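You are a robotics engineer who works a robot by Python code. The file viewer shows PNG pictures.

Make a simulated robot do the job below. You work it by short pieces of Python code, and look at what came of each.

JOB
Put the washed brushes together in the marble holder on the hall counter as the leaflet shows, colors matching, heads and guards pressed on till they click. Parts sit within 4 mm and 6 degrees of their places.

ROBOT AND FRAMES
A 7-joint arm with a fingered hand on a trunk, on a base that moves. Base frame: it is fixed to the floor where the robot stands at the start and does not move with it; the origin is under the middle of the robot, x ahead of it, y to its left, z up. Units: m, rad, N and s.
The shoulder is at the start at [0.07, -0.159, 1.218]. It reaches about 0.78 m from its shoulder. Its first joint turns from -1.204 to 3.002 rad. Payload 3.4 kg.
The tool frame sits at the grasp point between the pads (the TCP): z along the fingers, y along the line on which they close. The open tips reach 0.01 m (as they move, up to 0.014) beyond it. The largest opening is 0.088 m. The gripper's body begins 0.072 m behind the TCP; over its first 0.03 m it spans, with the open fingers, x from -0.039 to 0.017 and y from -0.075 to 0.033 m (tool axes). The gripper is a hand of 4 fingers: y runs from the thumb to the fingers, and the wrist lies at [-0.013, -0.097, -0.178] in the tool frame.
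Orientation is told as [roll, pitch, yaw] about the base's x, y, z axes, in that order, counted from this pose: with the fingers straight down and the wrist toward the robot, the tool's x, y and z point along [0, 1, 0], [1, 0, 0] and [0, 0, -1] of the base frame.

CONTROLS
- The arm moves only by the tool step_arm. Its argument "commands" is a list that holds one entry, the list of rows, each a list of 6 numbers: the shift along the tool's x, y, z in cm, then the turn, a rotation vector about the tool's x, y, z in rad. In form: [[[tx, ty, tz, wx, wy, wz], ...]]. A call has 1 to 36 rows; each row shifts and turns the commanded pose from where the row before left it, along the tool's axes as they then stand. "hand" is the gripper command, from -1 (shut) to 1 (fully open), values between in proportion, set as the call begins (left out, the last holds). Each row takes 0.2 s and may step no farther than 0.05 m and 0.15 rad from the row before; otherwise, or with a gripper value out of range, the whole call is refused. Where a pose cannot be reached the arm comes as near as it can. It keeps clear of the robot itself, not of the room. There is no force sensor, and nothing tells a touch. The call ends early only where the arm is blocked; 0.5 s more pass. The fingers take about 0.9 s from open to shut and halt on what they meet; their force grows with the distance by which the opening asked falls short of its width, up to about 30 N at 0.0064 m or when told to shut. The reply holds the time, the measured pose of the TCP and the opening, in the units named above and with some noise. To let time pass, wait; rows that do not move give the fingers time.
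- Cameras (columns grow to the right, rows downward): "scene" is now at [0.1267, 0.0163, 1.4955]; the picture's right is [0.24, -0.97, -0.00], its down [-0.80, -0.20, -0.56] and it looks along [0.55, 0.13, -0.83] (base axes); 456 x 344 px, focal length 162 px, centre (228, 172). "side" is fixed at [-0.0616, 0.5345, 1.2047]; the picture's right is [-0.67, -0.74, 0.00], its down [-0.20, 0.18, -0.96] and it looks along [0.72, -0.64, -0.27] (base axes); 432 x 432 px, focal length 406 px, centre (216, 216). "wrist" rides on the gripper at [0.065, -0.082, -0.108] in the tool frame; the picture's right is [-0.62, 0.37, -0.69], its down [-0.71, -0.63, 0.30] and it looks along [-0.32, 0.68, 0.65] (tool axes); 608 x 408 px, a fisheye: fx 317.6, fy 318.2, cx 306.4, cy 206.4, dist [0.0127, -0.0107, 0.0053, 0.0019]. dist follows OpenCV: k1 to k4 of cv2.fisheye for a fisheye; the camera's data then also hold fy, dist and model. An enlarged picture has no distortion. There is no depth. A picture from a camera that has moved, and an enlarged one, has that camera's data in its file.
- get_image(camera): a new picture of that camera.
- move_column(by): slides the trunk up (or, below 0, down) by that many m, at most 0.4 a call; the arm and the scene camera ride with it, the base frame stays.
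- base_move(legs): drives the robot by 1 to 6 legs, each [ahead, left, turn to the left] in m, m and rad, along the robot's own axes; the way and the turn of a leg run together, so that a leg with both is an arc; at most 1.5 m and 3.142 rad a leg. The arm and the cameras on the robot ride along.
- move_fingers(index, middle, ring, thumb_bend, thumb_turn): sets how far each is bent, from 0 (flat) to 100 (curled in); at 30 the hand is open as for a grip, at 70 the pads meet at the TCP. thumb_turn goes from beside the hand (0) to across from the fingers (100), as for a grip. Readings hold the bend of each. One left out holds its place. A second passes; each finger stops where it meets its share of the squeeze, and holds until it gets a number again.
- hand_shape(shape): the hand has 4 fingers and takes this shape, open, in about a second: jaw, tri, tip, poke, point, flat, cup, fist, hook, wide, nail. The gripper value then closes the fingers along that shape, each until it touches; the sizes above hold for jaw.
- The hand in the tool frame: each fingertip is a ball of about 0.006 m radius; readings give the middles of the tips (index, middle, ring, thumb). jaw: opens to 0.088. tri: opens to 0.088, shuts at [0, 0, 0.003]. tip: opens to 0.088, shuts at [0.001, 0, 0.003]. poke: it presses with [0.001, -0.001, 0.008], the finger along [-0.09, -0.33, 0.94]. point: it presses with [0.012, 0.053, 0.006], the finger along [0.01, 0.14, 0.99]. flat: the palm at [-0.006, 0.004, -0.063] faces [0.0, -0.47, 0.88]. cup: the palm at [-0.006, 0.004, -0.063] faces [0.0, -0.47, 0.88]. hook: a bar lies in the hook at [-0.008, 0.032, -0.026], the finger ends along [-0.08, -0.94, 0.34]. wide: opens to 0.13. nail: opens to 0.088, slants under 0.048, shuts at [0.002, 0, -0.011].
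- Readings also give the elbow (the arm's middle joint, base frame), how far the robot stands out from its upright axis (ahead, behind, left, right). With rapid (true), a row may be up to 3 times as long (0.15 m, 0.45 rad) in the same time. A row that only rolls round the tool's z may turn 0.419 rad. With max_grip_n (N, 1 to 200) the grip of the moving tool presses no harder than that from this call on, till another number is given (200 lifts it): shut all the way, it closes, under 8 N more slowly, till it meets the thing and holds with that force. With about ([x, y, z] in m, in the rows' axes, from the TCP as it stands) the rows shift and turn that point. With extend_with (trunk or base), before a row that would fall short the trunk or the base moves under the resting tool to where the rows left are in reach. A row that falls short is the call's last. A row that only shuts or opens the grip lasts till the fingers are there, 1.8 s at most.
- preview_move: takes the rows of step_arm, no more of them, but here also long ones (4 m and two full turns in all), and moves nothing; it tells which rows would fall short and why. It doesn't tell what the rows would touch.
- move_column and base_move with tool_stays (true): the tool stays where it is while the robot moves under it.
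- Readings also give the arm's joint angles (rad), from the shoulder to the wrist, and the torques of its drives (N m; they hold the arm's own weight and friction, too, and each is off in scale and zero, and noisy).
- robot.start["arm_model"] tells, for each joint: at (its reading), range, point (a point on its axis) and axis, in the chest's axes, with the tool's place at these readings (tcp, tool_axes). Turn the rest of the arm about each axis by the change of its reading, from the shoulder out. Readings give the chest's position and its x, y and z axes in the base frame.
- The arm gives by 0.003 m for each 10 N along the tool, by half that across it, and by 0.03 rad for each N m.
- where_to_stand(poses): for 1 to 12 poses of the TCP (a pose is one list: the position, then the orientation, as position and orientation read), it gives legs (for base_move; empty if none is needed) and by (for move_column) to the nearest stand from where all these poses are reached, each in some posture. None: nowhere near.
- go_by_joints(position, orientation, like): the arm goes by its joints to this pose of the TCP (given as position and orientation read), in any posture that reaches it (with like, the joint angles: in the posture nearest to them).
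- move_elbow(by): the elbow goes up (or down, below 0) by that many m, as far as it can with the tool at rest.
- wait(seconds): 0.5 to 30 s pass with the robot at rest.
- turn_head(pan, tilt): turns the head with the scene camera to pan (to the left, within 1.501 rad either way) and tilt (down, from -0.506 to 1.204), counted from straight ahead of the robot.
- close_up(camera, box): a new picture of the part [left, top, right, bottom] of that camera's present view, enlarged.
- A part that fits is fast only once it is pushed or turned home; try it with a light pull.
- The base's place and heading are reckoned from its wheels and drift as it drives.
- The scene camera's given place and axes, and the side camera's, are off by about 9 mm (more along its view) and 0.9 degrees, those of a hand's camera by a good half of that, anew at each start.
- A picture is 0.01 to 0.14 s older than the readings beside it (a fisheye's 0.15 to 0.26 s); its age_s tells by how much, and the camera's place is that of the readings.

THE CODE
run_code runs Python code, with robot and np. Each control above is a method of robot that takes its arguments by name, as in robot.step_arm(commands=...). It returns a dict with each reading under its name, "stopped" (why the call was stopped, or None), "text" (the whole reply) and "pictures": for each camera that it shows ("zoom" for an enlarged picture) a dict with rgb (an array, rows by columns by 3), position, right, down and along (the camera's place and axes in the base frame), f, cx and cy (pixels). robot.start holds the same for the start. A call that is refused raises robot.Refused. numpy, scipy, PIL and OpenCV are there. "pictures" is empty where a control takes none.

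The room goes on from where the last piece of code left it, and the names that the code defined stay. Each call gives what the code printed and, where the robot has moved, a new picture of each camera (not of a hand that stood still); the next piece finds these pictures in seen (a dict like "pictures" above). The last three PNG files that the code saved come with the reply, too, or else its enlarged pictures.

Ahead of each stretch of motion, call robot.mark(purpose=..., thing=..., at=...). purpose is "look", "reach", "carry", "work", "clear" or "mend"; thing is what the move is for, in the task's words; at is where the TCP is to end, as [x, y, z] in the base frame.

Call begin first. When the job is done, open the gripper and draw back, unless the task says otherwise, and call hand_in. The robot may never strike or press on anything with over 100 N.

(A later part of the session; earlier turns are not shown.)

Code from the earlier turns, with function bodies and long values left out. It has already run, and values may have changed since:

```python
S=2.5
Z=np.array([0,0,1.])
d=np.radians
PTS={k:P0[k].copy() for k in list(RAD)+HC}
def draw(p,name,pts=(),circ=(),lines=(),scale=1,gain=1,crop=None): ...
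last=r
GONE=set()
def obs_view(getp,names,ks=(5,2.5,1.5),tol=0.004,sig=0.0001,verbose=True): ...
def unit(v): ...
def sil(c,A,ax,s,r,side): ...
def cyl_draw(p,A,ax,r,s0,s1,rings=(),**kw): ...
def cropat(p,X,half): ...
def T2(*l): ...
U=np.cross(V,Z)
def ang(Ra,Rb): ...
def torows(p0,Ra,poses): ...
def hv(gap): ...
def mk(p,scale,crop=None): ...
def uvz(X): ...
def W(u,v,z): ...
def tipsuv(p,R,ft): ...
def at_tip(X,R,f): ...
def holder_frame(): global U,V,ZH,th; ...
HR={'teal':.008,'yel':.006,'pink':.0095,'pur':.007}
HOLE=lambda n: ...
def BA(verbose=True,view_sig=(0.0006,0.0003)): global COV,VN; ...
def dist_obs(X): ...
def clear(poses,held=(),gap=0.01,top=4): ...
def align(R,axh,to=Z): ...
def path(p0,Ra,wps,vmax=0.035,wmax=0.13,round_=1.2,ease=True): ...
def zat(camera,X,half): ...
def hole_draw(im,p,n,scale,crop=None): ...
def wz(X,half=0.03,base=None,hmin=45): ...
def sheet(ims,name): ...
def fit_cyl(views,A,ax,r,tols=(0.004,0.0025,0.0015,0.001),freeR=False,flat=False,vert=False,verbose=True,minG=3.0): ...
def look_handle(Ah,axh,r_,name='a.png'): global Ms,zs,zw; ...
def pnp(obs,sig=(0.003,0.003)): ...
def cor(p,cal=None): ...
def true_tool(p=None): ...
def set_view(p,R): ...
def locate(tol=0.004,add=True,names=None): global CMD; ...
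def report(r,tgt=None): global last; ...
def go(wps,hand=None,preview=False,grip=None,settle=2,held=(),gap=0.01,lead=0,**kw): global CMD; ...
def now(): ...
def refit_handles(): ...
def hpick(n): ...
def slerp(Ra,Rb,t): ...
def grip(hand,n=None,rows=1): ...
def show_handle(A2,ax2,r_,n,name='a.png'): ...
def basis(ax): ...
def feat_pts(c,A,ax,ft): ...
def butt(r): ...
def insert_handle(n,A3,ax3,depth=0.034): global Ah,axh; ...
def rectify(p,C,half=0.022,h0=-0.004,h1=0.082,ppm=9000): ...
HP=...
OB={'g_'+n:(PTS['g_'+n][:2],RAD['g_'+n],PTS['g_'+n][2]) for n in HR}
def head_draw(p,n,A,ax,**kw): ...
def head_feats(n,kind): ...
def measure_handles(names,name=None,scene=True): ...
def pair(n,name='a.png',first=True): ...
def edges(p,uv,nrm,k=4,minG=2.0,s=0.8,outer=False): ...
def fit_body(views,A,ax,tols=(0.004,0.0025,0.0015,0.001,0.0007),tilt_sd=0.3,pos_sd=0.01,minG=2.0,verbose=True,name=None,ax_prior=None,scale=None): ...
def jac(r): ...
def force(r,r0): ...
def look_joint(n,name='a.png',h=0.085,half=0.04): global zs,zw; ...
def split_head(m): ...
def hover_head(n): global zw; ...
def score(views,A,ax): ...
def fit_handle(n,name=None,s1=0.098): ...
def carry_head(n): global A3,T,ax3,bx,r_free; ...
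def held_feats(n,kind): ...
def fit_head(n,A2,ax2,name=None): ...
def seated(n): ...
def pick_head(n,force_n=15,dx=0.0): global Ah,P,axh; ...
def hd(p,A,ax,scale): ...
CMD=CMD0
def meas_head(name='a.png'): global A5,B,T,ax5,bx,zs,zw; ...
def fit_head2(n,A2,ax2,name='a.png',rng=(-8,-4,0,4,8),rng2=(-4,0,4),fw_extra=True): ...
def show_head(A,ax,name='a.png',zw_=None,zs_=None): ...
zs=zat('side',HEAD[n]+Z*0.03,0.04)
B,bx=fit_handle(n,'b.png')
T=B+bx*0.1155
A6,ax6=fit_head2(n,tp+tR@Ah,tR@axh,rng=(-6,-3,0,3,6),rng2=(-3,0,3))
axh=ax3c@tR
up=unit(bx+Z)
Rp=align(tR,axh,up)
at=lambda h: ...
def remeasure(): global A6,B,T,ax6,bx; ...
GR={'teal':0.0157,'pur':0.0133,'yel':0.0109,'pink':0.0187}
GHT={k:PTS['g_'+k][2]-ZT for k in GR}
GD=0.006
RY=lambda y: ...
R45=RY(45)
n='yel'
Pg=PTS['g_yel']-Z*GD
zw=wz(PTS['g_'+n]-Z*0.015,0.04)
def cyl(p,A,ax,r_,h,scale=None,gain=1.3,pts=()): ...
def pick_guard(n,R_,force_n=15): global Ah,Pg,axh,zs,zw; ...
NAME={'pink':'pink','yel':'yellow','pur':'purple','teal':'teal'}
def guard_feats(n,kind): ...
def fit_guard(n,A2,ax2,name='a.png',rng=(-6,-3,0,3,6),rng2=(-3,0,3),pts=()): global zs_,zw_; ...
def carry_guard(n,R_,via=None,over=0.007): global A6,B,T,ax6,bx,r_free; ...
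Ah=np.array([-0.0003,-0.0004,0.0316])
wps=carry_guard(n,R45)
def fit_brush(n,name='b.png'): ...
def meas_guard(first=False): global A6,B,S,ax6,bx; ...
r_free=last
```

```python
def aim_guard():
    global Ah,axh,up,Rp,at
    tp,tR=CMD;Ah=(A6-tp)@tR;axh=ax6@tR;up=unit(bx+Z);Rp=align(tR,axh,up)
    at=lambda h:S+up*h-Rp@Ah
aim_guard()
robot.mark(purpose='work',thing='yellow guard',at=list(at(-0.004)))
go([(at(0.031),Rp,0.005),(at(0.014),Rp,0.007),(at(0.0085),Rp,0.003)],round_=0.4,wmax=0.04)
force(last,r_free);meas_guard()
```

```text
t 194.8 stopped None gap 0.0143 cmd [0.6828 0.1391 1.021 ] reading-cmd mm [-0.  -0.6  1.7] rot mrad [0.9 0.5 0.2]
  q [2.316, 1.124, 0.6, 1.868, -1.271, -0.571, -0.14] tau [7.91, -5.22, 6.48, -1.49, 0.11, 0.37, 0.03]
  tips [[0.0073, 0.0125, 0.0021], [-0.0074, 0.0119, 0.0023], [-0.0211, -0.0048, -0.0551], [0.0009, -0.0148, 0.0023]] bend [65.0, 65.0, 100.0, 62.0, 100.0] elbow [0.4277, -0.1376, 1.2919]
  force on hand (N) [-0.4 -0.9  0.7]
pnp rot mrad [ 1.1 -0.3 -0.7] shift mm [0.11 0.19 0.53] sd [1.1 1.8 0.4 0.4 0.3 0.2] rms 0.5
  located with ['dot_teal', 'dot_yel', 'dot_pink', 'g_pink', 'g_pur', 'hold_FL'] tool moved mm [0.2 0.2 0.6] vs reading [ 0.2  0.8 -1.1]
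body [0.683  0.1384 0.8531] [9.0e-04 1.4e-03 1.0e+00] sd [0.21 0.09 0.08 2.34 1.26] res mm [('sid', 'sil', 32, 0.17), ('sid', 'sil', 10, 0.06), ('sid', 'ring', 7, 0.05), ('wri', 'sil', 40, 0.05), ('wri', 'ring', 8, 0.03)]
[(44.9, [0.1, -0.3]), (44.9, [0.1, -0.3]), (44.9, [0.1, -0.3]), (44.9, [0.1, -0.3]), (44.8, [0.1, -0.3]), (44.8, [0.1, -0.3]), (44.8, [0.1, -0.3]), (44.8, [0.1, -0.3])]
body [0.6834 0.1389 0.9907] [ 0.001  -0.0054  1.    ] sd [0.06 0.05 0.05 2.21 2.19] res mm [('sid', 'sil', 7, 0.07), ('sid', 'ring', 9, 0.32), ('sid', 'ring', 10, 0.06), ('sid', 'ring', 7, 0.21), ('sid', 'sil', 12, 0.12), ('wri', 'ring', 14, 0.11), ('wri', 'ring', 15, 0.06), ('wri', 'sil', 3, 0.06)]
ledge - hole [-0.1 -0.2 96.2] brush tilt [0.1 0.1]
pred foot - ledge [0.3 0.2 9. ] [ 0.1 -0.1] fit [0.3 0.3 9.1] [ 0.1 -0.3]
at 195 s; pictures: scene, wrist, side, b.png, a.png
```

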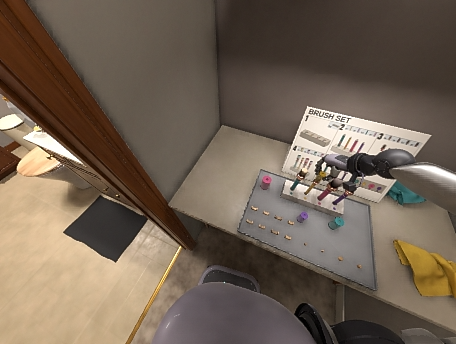

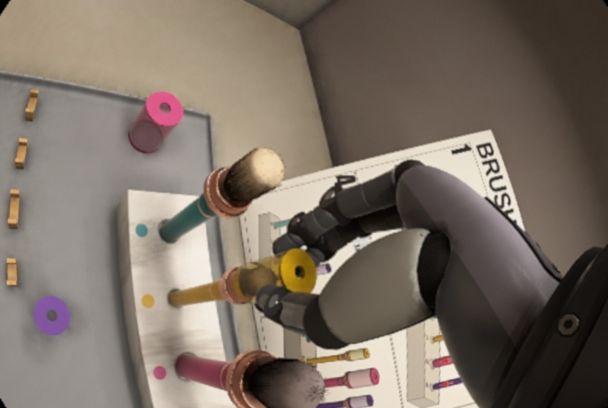

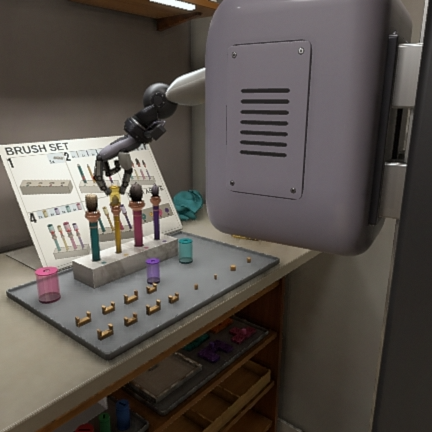

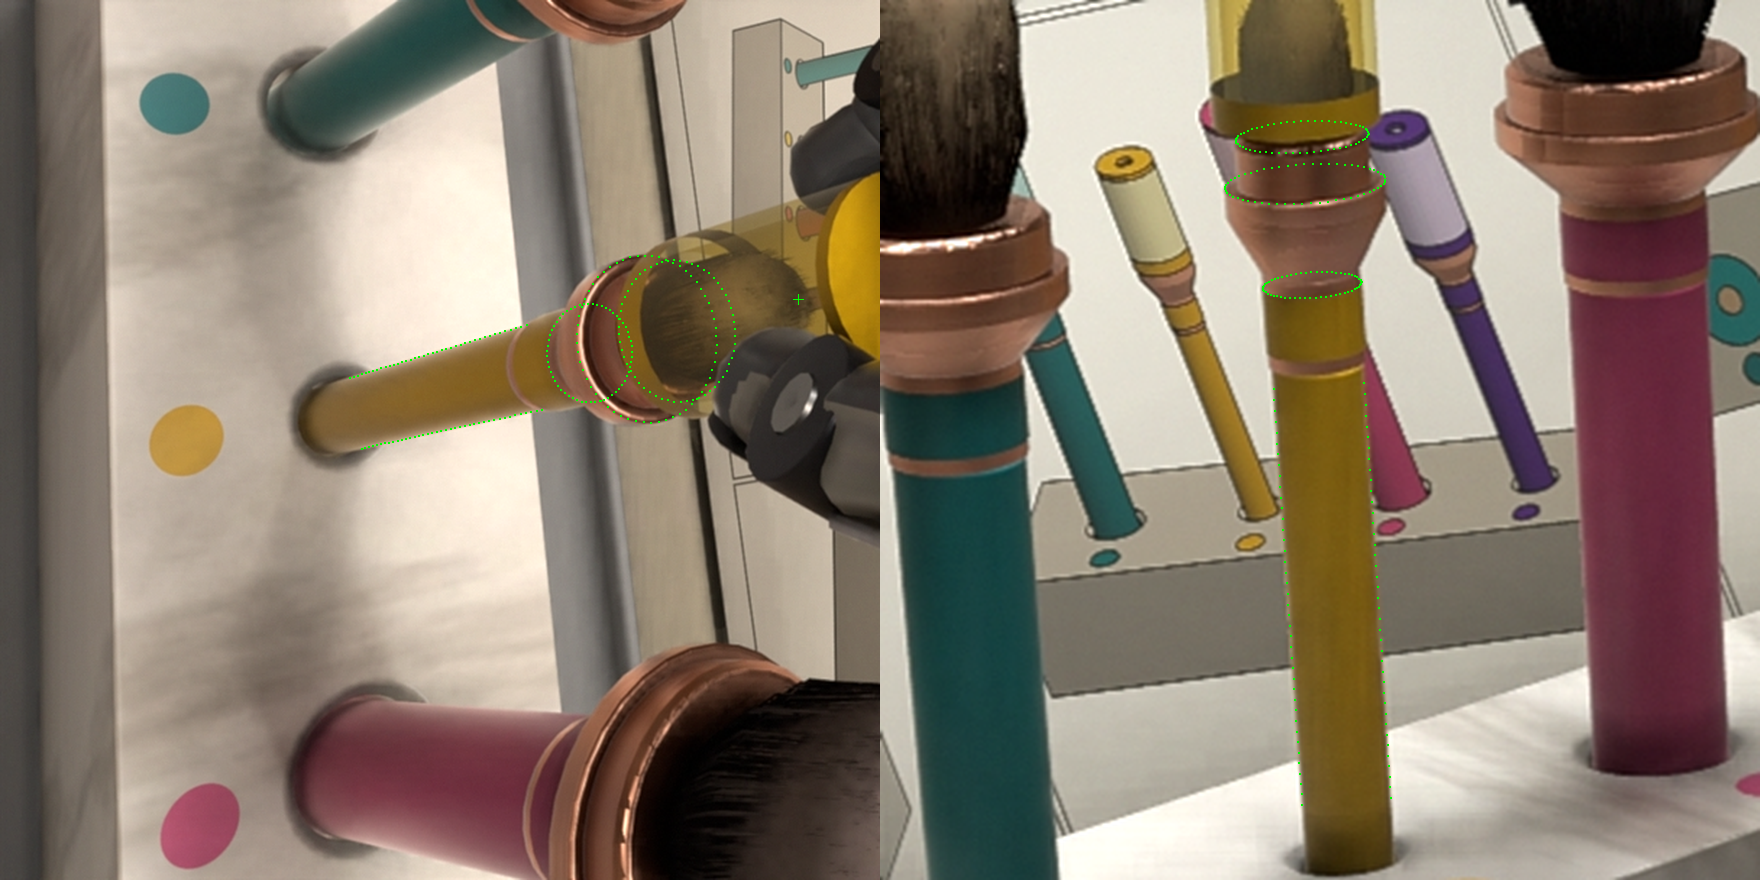

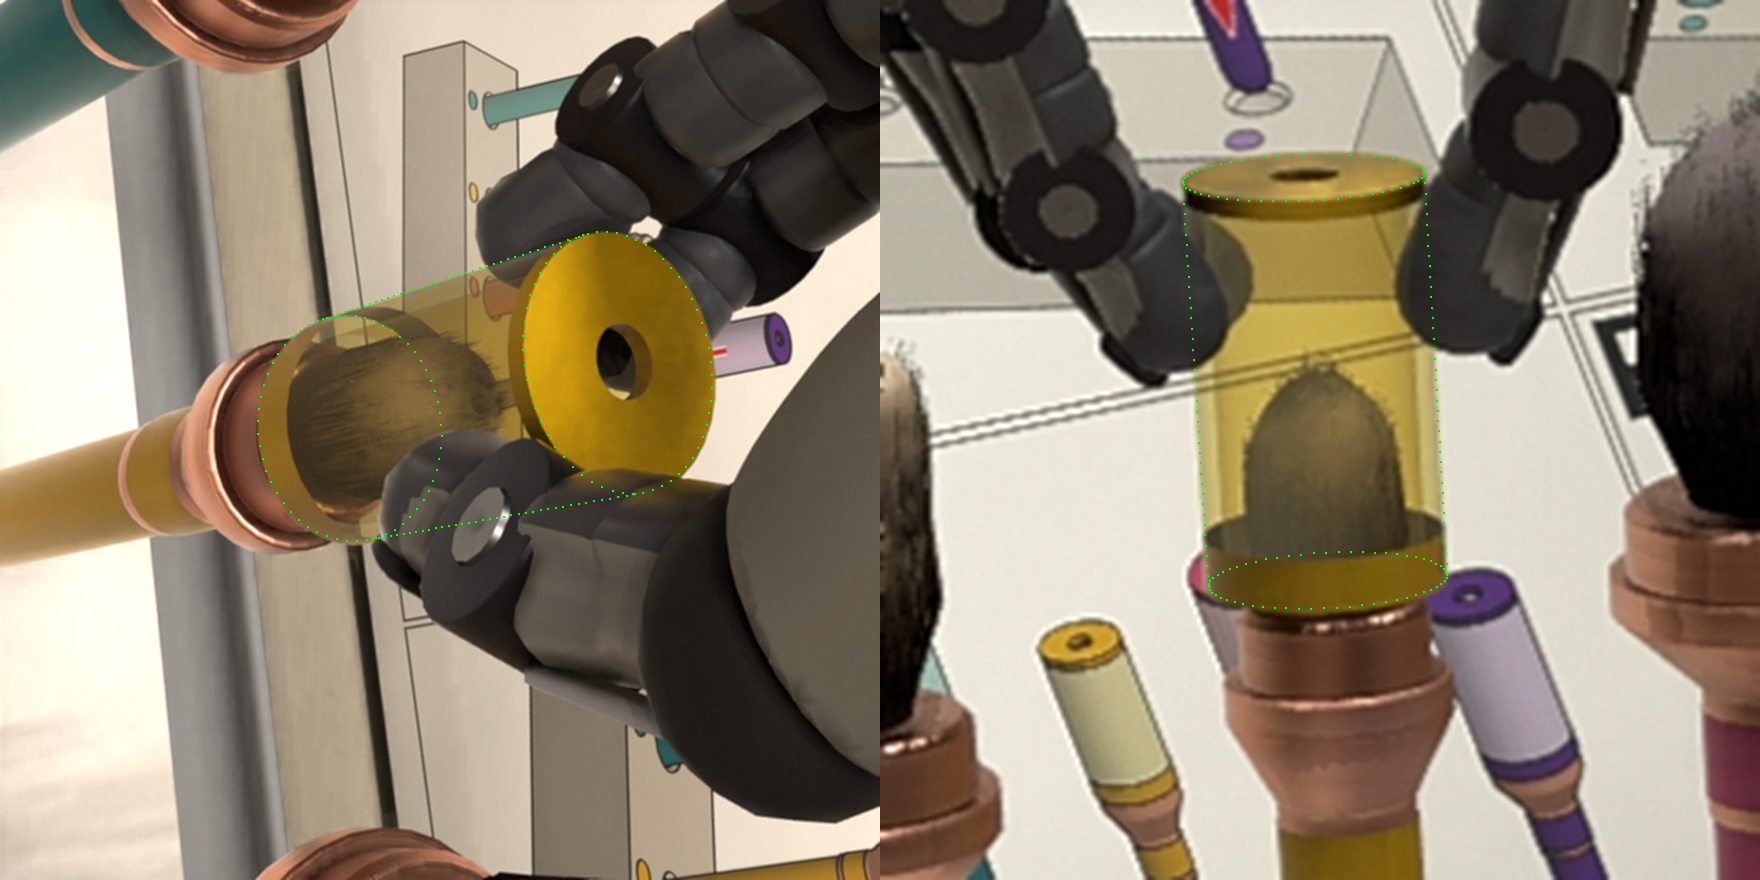

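```python
aim_guard()
go([(at(0.0075),Rp,0.002),(at(-0.002),Rp,0.002)],round_=0.3,ease=False)
force(last,r_free);look_joint(n,h=0.11,half=0.04)
```

```text
t 196.5 stopped None gap 0.0143 cmd [0.6826 0.1392 1.0105] reading-cmd mm [-0.7 -0.   3.1] rot mrad [ 0.3 -2.2 -0.2]
  q [2.302, 1.114, 0.585, 1.871, -1.295, -0.541, -0.126] tau [6.68, -5.18, 5.41, -1.43, 0.08, 0.09, -0.01]
  tips [[0.0078, 0.0108, 0.003], [-0.0074, 0.0119, 0.0023], [-0.0211, -0.0048, -0.0551], [0.0009, -0.0148, 0.0023]] bend [65.0, 65.0, 100.0, 62.0, 100.0] elbow [0.4292, -0.1361, 1.2918]
  force on hand (N) [-0.4 -0.7  3.4]
at 197 s; pictures: scene, wrist, side, a.png
```

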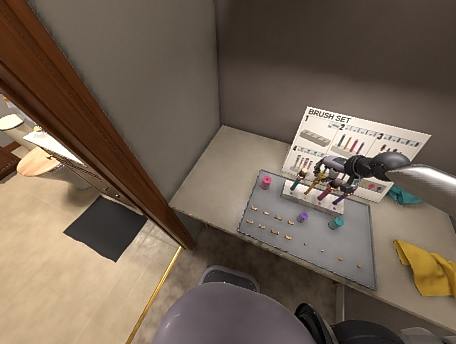

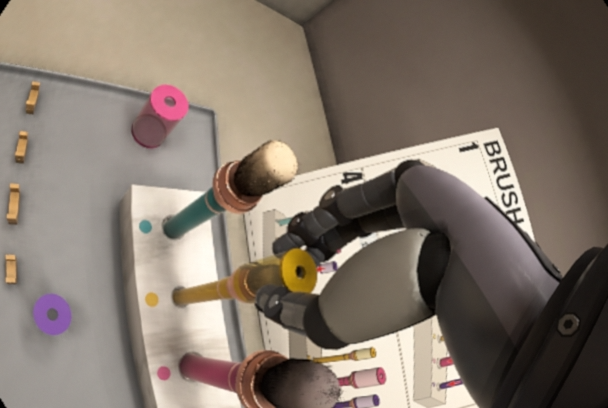

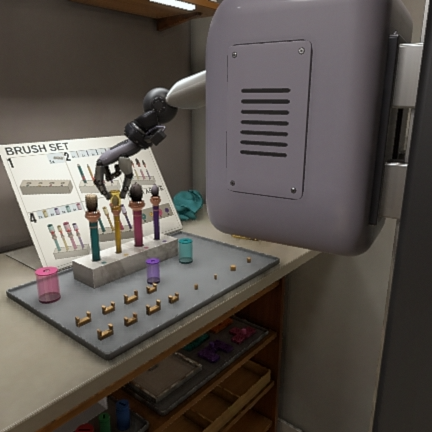

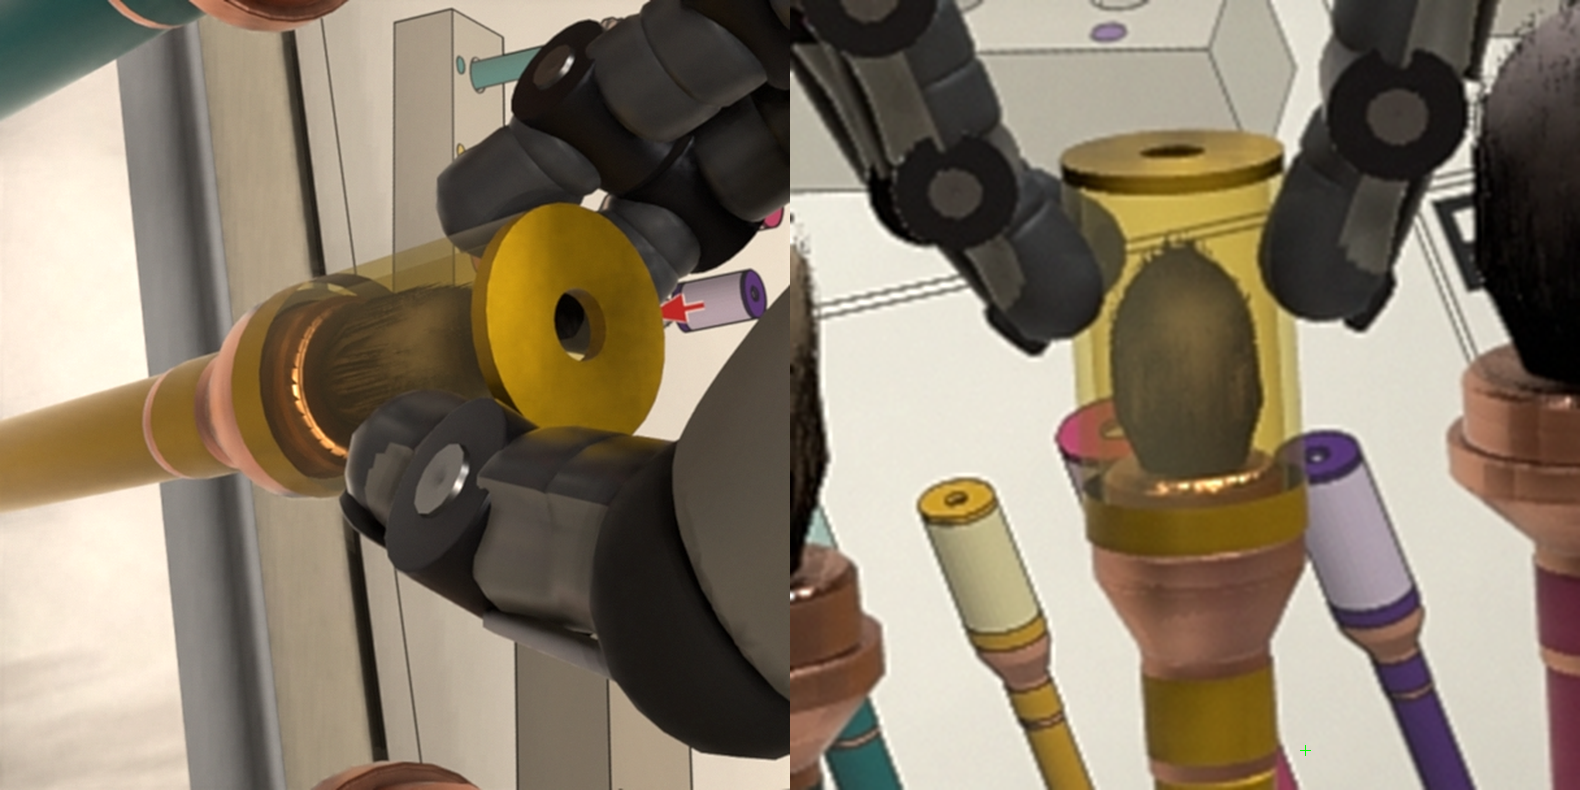

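```python
go([(at(-0.006),Rp,0.002)],ease=False)
force(last,r_free);look_joint(n,'b.png',h=0.11,half=0.04)
go([(at(0.0045),Rp,0.004)])
force(last,r_free);look_joint(n,h=0.11,half=0.04)
```

```text
t 197.7 stopped None gap 0.0137 cmd [0.6826 0.1392 1.0065] reading-cmd mm [0.2 0.1 5.1] rot mrad [ 2.  -7.8 -0. ]
  q [2.299, 1.114, 0.581, 1.869, -1.297, -0.531, -0.126] tau [3.95, -5.02, 3.33, -1.02, 0.04, -0.6, -0.09]
  tips [[0.0078, 0.0108, 0.003], [-0.0074, 0.0119, 0.0023], [-0.0211, -0.0048, -0.0551], [0.0, -0.0148, 0.0021]] bend [65.0, 65.0, 100.0, 62.0, 100.0] elbow [0.4298, -0.1332, 1.2895]
  force on hand (N) [ 0.2 -0.1  8.7]
t 199.2 stopped None gap 0.0135 cmd [0.6826 0.1392 1.017 ] reading-cmd mm [0.3 0.1 0.9] rot mrad [-2.  -3.6 -0.2]
  q [2.316, 1.117, 0.583, 1.873, -1.286, -0.553, -0.129] tau [8.63, -5.52, 6.73, -1.75, 0.14, 0.31, 0.01]
  tips [[0.0078, 0.0108, 0.003], [-0.0074, 0.0119, 0.0023], [-0.0211, -0.0048, -0.0551], [0.0, -0.0148, 0.0021]] bend [65.0, 65.0, 100.0, 62.0, 100.0] elbow [0.4317, -0.135, 1.2934]
  force on hand (N) [ 0.3  0.2 -1.1]
at 199 s; pictures: scene, wrist, side, b.png, a.png
```

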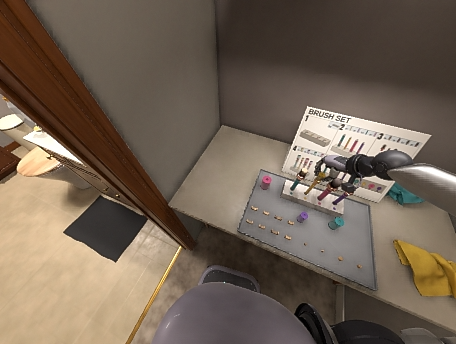

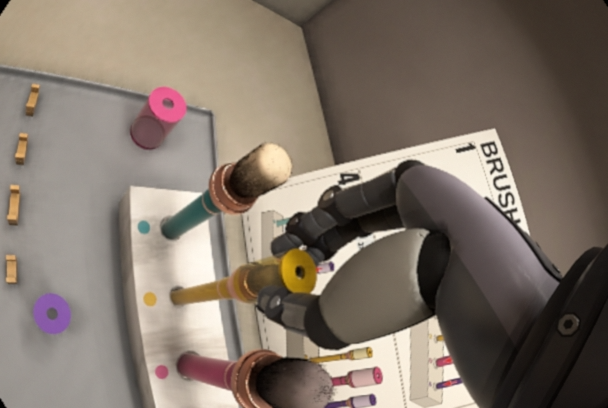

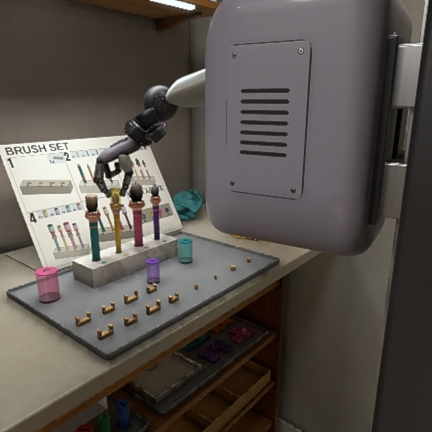

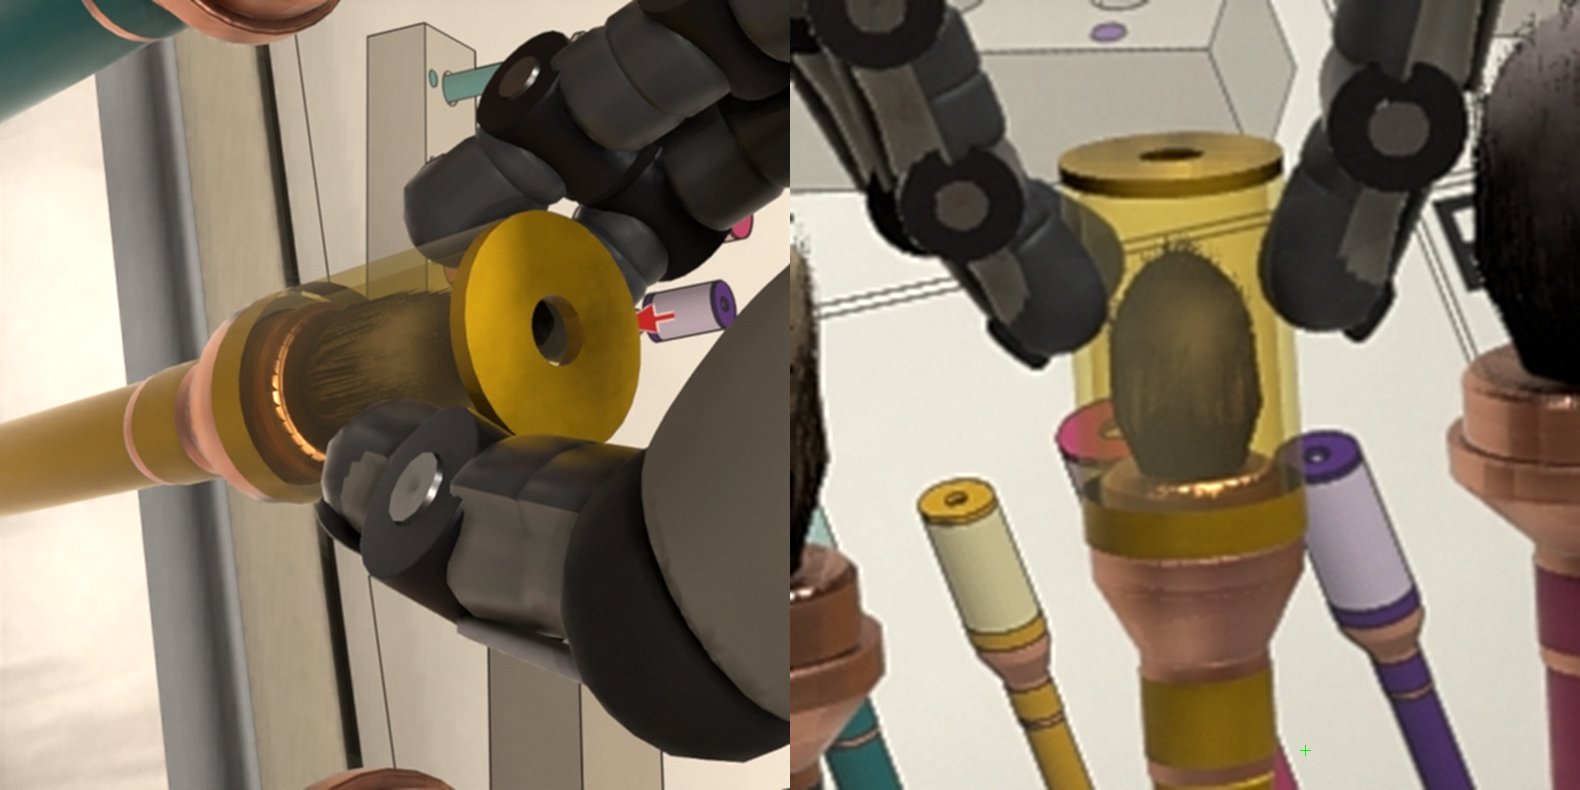

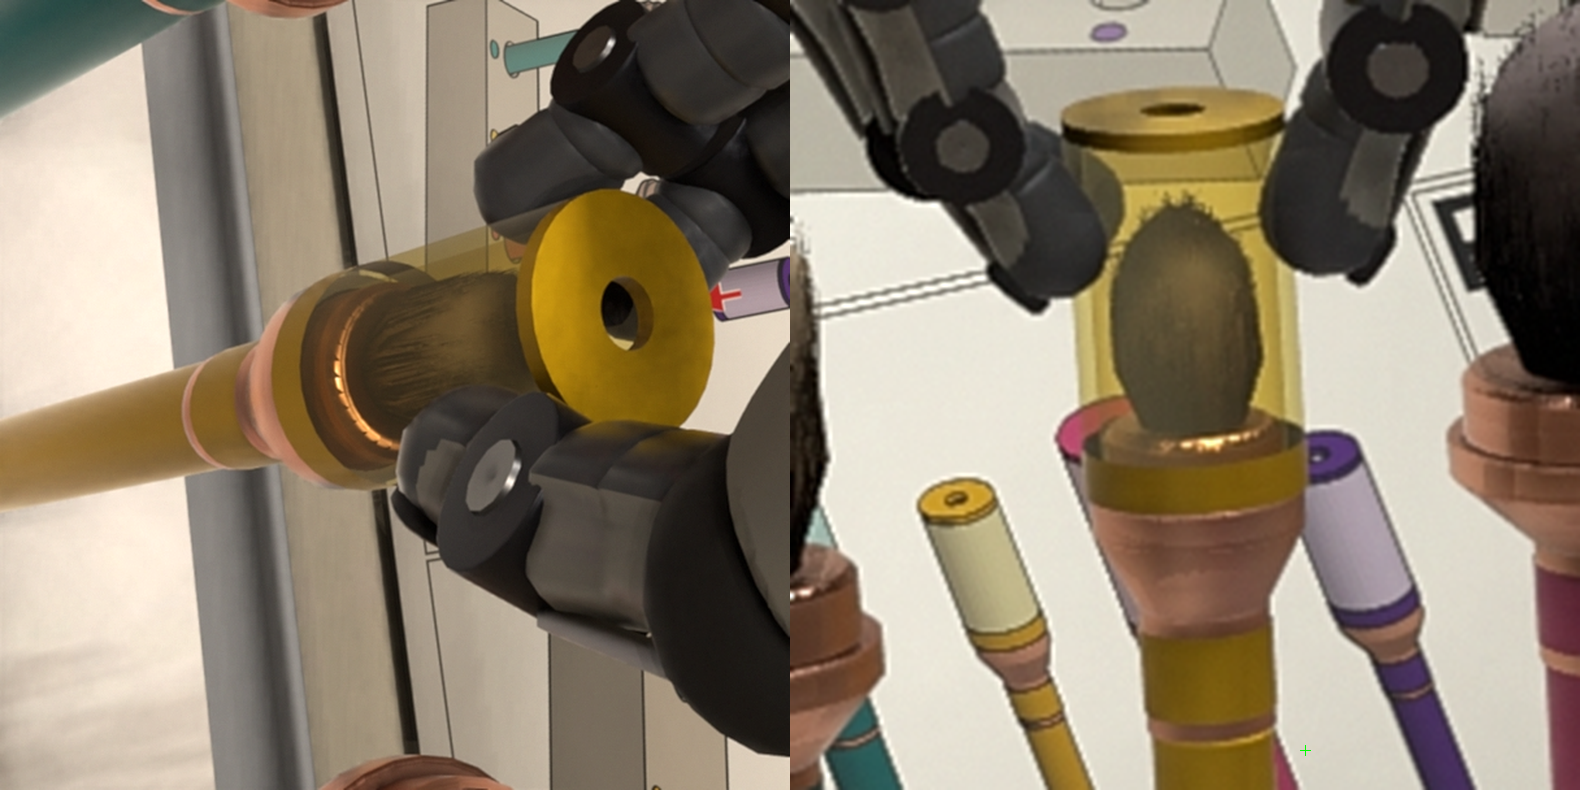

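```python
def leave_and_hover(n_old,n_new,R_,down,via=None,run=True,rise=0.03):
    global n,zw
    tp,tR=CMD;tp=tp-Z*down
    OB['G_'+n_old]=(HOLE(n_old)[:2],GR[n_old],ZH+0.096+GHT[n_old])
    g=2*GR[n_old]+0.013
    Pg=PTS['g_'+n_new]-Z*GD
    wps=[(tp+Z*0.015,tR,0.008),(tp+Z*rise,tR,0.025),(tp+Z*(rise+0.004)-U*0.06,slerp(tR,R_,0.5) if False else tR)]+(via or [])+[(Pg+Z*0.10,R_),(Pg+Z*0.032,R_,0.018)]
    clear(path(tp,tR,wps),gap=g,top=8)
    if not run: return wps
    robot.mark(purpose='clear',thing=NAME[n_old]+' guard',at=list(tp+Z*rise))
    go([(tp,tR,0.002)],settle=0,ease=False)
    grip(hv(g));n=n_new
    robot.mark(purpose='reach',thing=NAME[n]+' guard',at=list(Pg))
    go(wps);locate()
    zw=wz(PTS['g_'+n]-Z*0.02,0.045);z2=zat('side',(HOLE('yel')+HOLE('pink'))/2+Z*0.07,0.11);G0=PTS['g_'+n]
    sheet([draw(zw,None,gain=1.3,scale=1.3,circ=[(G0,GR[n],Z),(G0-Z*GHT[n],GR[n],Z)]),draw(z2,None,gain=1.3,scale=790/z2['rgb'].shape[0])],'a.png')
def pick_guard(n,R_,force_n=15,extra=0.016):
    global Ah,axh,Pg,zw,zs
    Pg=PTS['g_'+n]-Z*GD+R_[:,1]*0.0006
    go([(Pg+Z*0.024,R_,0.004),(Pg+Z*0.012,R_,0.006),(Pg,R_,0.004)],settle=1,hand=hv(2*GR[n]+extra))
    grip(-1,force_n);GONE.add('g_'+n);OB.pop('g_'+n,None)
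    locate(add=False)
    tp,tR=CMD;A=PTS['g_'+n]-Z*GHT[n];Ah=(A-tp)@tR;axh=Z@tR;print('in hand',np.round(Ah,4))
    zw=wz(A+Z*GHT[n]/2,0.045);zs=zat('side',A+Z*GHT[n]*0.6,0.048)
    sheet([cyl(zw,A,Z,GR[n],GHT[n]),cyl(zs,A,Z,GR[n],GHT[n])],'a.png')
w=leave_and_hover('yel','pur',R45,0.0038,run=False)
```

```text
clearance: [(('t_tip', 'G_yel'), 5, 0), (('m_tip', 'G_yel'), 7, 0), (('i_tip', 'G_yel'), 8, 0), (('t_tip', 'b_yel'), 10, 0), (('m_tip', 'b_yel'), 12, 0), (('i_tip', 'b_yel'), 12, 0), (('m_dip', 'G_yel'), 13, 0), (('t_ip', 'G_yel'), 13, 0)]
at 199 s; pictures: none, as the robot has not moved
```

```python
leave_and_hover('yel','pur',R45,0.0038)
```

```text
clearance: [(('t_tip', 'G_yel'), 5, 0), (('m_tip', 'G_yel'), 7, 0), (('i_tip', 'G_yel'), 8, 0), (('t_tip', 'b_yel'), 10, 0), (('m_tip', 'b_yel'), 12, 0), (('i_tip', 'b_yel'), 12, 0), (('m_dip', 'G_yel'), 13, 0), (('t_ip', 'G_yel'), 13, 0)]
t 200.2 stopped None gap 0.0136 cmd [0.6826 0.1392 1.0132] reading-cmd mm [0.4 0.4 0.9] rot mrad [-3.  -2.  -0.6]
  q [2.309, 1.114, 0.578, 1.873, -1.292, -0.541, -0.126] tau [7.77, -5.42, 6.28, -1.28, 0.02, 0.46, 0.07]
  tips [[0.0078, 0.0108, 0.003], [-0.0074, 0.0119, 0.0023], [-0.0211, -0.0048, -0.0551], [0.0002, -0.0152, 0.0014]] bend [65.0, 65.0, 100.0, 62.0, 100.0] elbow [0.43, -0.133, 1.2922]
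t 201.5 stopped None gap 0.0357 cmd [0.6826 0.1392 1.0132] reading-cmd mm [0.3 0.5 0.7] rot mrad [-3.  -2.3 -0.3]
  q [2.309, 1.114, 0.578, 1.873, -1.292, -0.541, -0.126] tau [8.14, -4.87, 6.41, -1.42, 0.11, 0.36, 0.02]
  tips [[0.0084, 0.024, 0.0031], [-0.0073, 0.0241, 0.0027], [-0.0211, -0.0063, -0.0467], [-0.0001, -0.0251, 0.0015]] bend [54.0, 54.0, 96.0, 54.0, 100.0] elbow [0.43, -0.133, 1.2922]
t 204.3 stopped None gap 0.0360 cmd [0.5847 0.1171 0.9155] reading-cmd mm [-1.4  1.8  1. ] rot mrad [ 1.8 -2.7 -0.6]
  q [2.314, 1.351, 0.309, 2.185, -1.995, -0.422, 0.328] tau [5.07, -4.81, 5.73, 0.57, -0.05, 0.31, 0.08]
  tips [[0.0084, 0.024, 0.0031], [-0.0073, 0.0241, 0.0027], [-0.0211, -0.0063, -0.0467], [-0.0001, -0.0251, 0.0015]] bend [54.0, 54.0, 95.0, 53.0, 100.0] elbow [0.3891, -0.1723, 1.2432]
pnp rot mrad [ 1.7 -2.3  0.2] shift mm [-1.61  1.4   1.74] sd [1.1 1.5 0.9 0.3 0.2 0.4] rms 0.84
  located with ['dot_yel', 'g_pink', 'g_pur', 'hold_FL', 'hold_BL'] tool moved mm [-1.4  1.6  2. ] vs reading [ 0.1 -0.2  1. ]
at 204 s; pictures: scene, wrist, side, a.png
```

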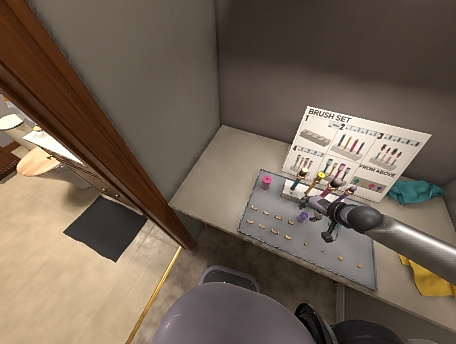

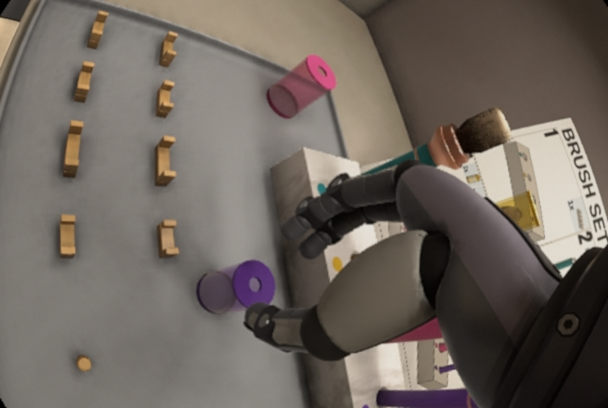

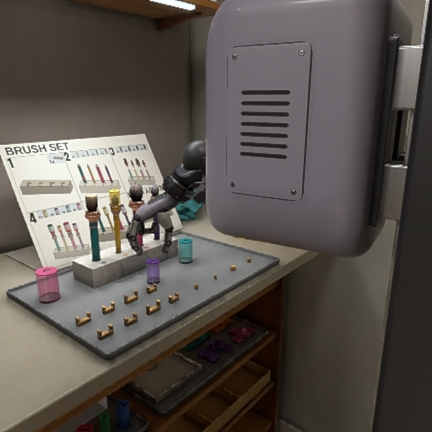

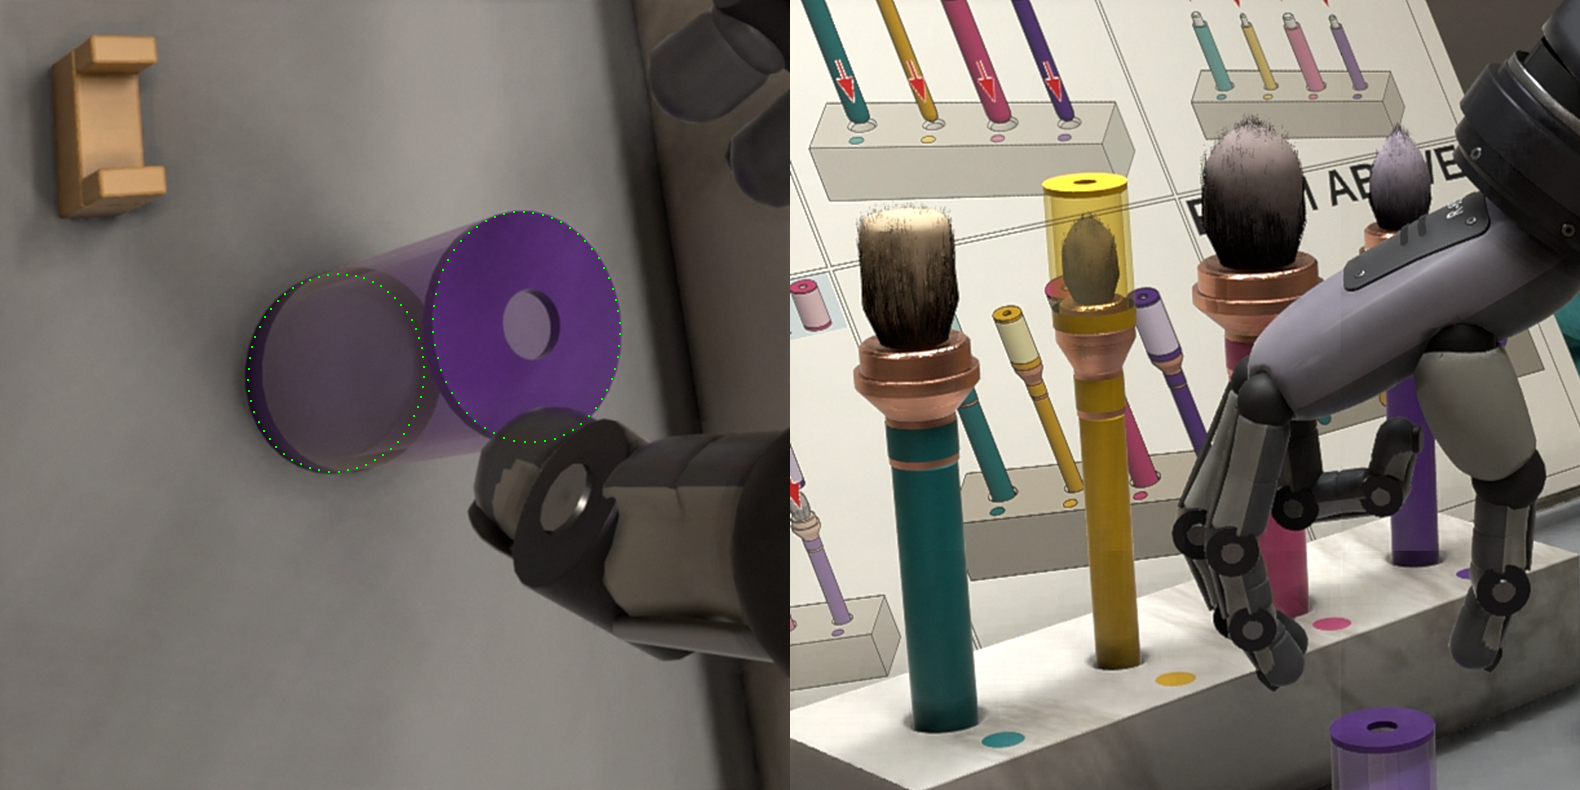

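```python
pick_guard(n,R45)
wps=carry_guard(n,R45)
```

```text
t 206.8 stopped None gap 0.0424 cmd [0.5851 0.1175 0.8835] reading-cmd mm [ 0.2 -1.7 -0.4] rot mrad [-2.6  4.3 -1.7]
  q [2.105, 1.283, 0.4, 2.11, -2.147, -0.321, 0.469] tau [5.61, -4.53, 5.65, -0.03, -0.03, 0.4, 0.08]
  tips [[0.008, 0.0267, 0.0035], [-0.0063, 0.0278, 0.0027], [-0.0211, -0.0063, -0.0467], [0.001, -0.0287, 0.0022]] bend [50.0, 50.0, 95.0, 52.0, 100.0] elbow [0.4093, -0.1655, 1.2384]
t 208.7 stopped None gap 0.0186 cmd [0.5851 0.1175 0.8835] reading-cmd mm [ 0.3 -1.8 -0.7] rot mrad [-2.6  4.3 -1.5]
  q [2.103, 1.283, 0.4, 2.108, -2.147, -0.319, 0.469] tau [5.97, -3.97, 5.42, 0.26, 0.03, 0.31, 0.02]
  tips [[0.0083, 0.0154, 0.0041], [-0.0069, 0.015, 0.0037], [-0.0213, -0.0057, -0.0521], [-0.0004, -0.0167, 0.0026]] bend [61.0, 62.0, 99.0, 60.0, 100.0] elbow [0.4122, -0.1606, 1.2417]
pnp rot mrad [-1.5  1.9 -0.1] shift mm [ 1.31 -1.11 -2.66] sd [1.9 1.8 1.7 0.7 0.7 0.6] rms 0.87
  located with ['hold_FL', 'hold_BL'] tool moved mm [ 1.1 -1.3 -2.9] vs reading [ 0.8  0.5 -2.2]
in hand [ 0.0016 -0.0001  0.0367]
clearance: [(('held0', 'b_pur'), 2, 12), (('held1', 'b_pur'), 19, 12), (('held0', 's_pur'), 29, 12), (('held0', 'b_pink'), 29, 12), (('held0', 'tray'), 32, 0), (('held1', 'b_pink'), 34, 12)]
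at 209 s; pictures: scene, wrist, side, a.png
```

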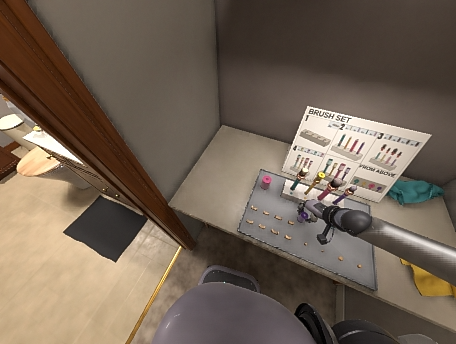

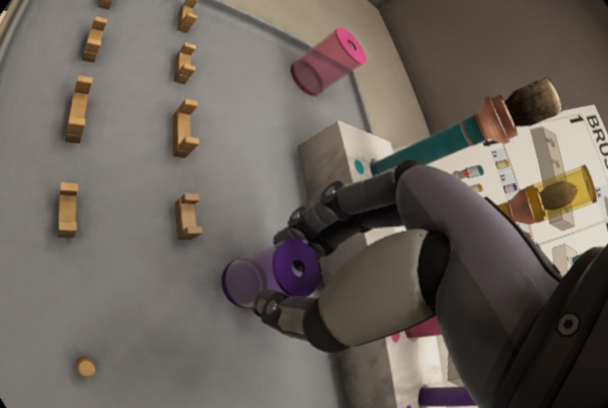

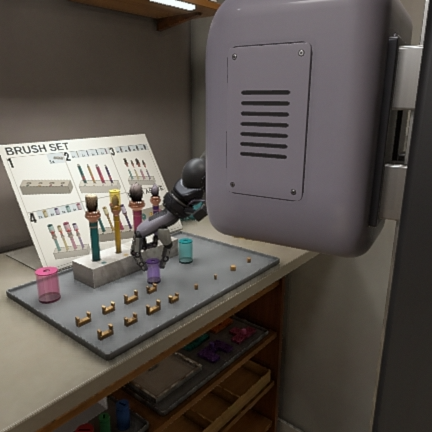

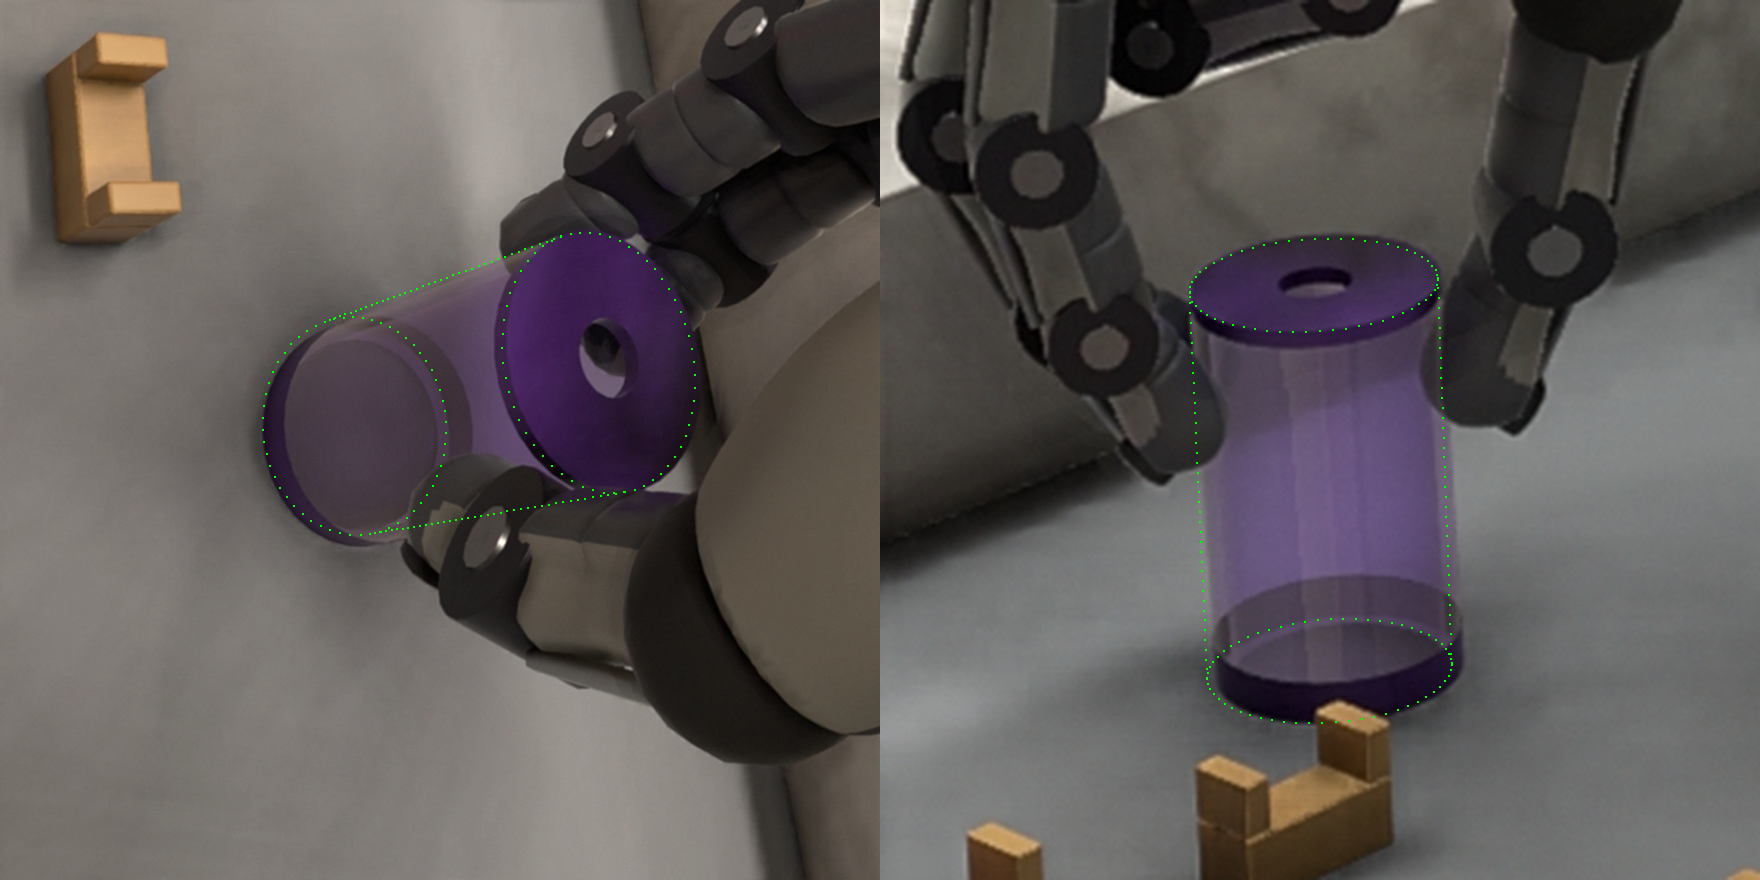

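```python
wps=carry_guard(n,R45,over=0.010)
robot.mark(purpose='carry',thing='purple guard',at=list(HOLE(n)+Z*(0.095+GHT[n]-GD)))
go(wps);r_free=last
meas_guard(True)
```

```text
clearance: [(('held0', 'b_pur'), 5, 12), (('held1', 'b_pur'), 22, 12), (('held0', 'b_pink'), 30, 12), (('held0', 's_pur'), 32, 12), (('held0', 'tray'), 33, 0), (('held1', 'b_pink'), 36, 12)]
t 212.3 stopped None gap 0.0165 cmd [0.7014 0.0271 1.0621] reading-cmd mm [0.3 0.7 1.2] rot mrad [-1.4  2.1 -1. ]
  q [2.477, 1.372, 0.621, 1.679, -1.114, -0.925, -0.529] tau [6.88, -7.24, 6.91, -0.87, 0.22, 0.28, 0.04]
  tips [[0.0083, 0.0154, 0.0041], [-0.0085, 0.0137, 0.0032], [-0.0218, -0.0032, -0.0555], [-0.0004, -0.0167, 0.0026]] bend [62.0, 63.0, 100.0, 61.0, 100.0] elbow [0.386, -0.1759, 1.2605]
pnp rot mrad [ 0.1 -0.2 -1.2] shift mm [-1.07 -0.31  0.82] sd [0.9 1.6 0.3 0.4 0.2 0.3] rms 0.62
  located with ['dot_teal', 'dot_yel', 'dot_pink', 'dot_pur', 'g_pink', 'g_teal', 'hold_FL', 'hold_BR', 'hold_FR'] tool moved mm [-1.  -0.4  0.8] vs reading [-1.3 -1.1 -0.3]
body [0.7008 0.0281 0.8531] [6.e-04 0.e+00 1.e+00] sd [0.19 0.1  0.08 2.12 1.37] res mm [('sid', 'sil', 32, 0.06), ('sid', 'sil', 10, 0.13), ('sid', 'ring', 8, 0.09), ('wri', 'sil', 40, 0.07), ('wri', 'ring', 8, 0.07)]
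[(44.7, [0.4, 1.5]), (44.7, [0.4, 1.6]), (44.7, [0.4, 1.6]), (44.6, [0.4, 1.6]), (44.6, [0.4, 1.6]), (39.3, [-1.4, 3.1]), (38.8, [1.5, 0.7]), (38.3, [-3.3, 0.1])]
body [0.6995 0.0262 1.0257] [0.0072 0.0271 0.9996] sd [0.06 0.05 0.04 1.77 1.84] res mm [('sid', 'sil', 8, 0.06), ('sid', 'ring', 12, 0.15), ('sid', 'ring', 10, 0.08), ('sid', 'ring', 8, 0.18), ('sid', 'sil', 11, 0.23), ('wri', 'ring', 14, 0.08), ('wri', 'ring', 16, 0.09), ('wri', 'sil', 3, 0.09)]
ledge - hole [ 0.9  0.2 96.2] brush tilt [0. 0.]
pred foot - ledge [-2.  -0.6 44.6] [-0. -0.] fit [-1.4 -1.9 44.1] [0.4 1.6]
at 212 s; pictures: scene, wrist, side, b.png, a.png
```

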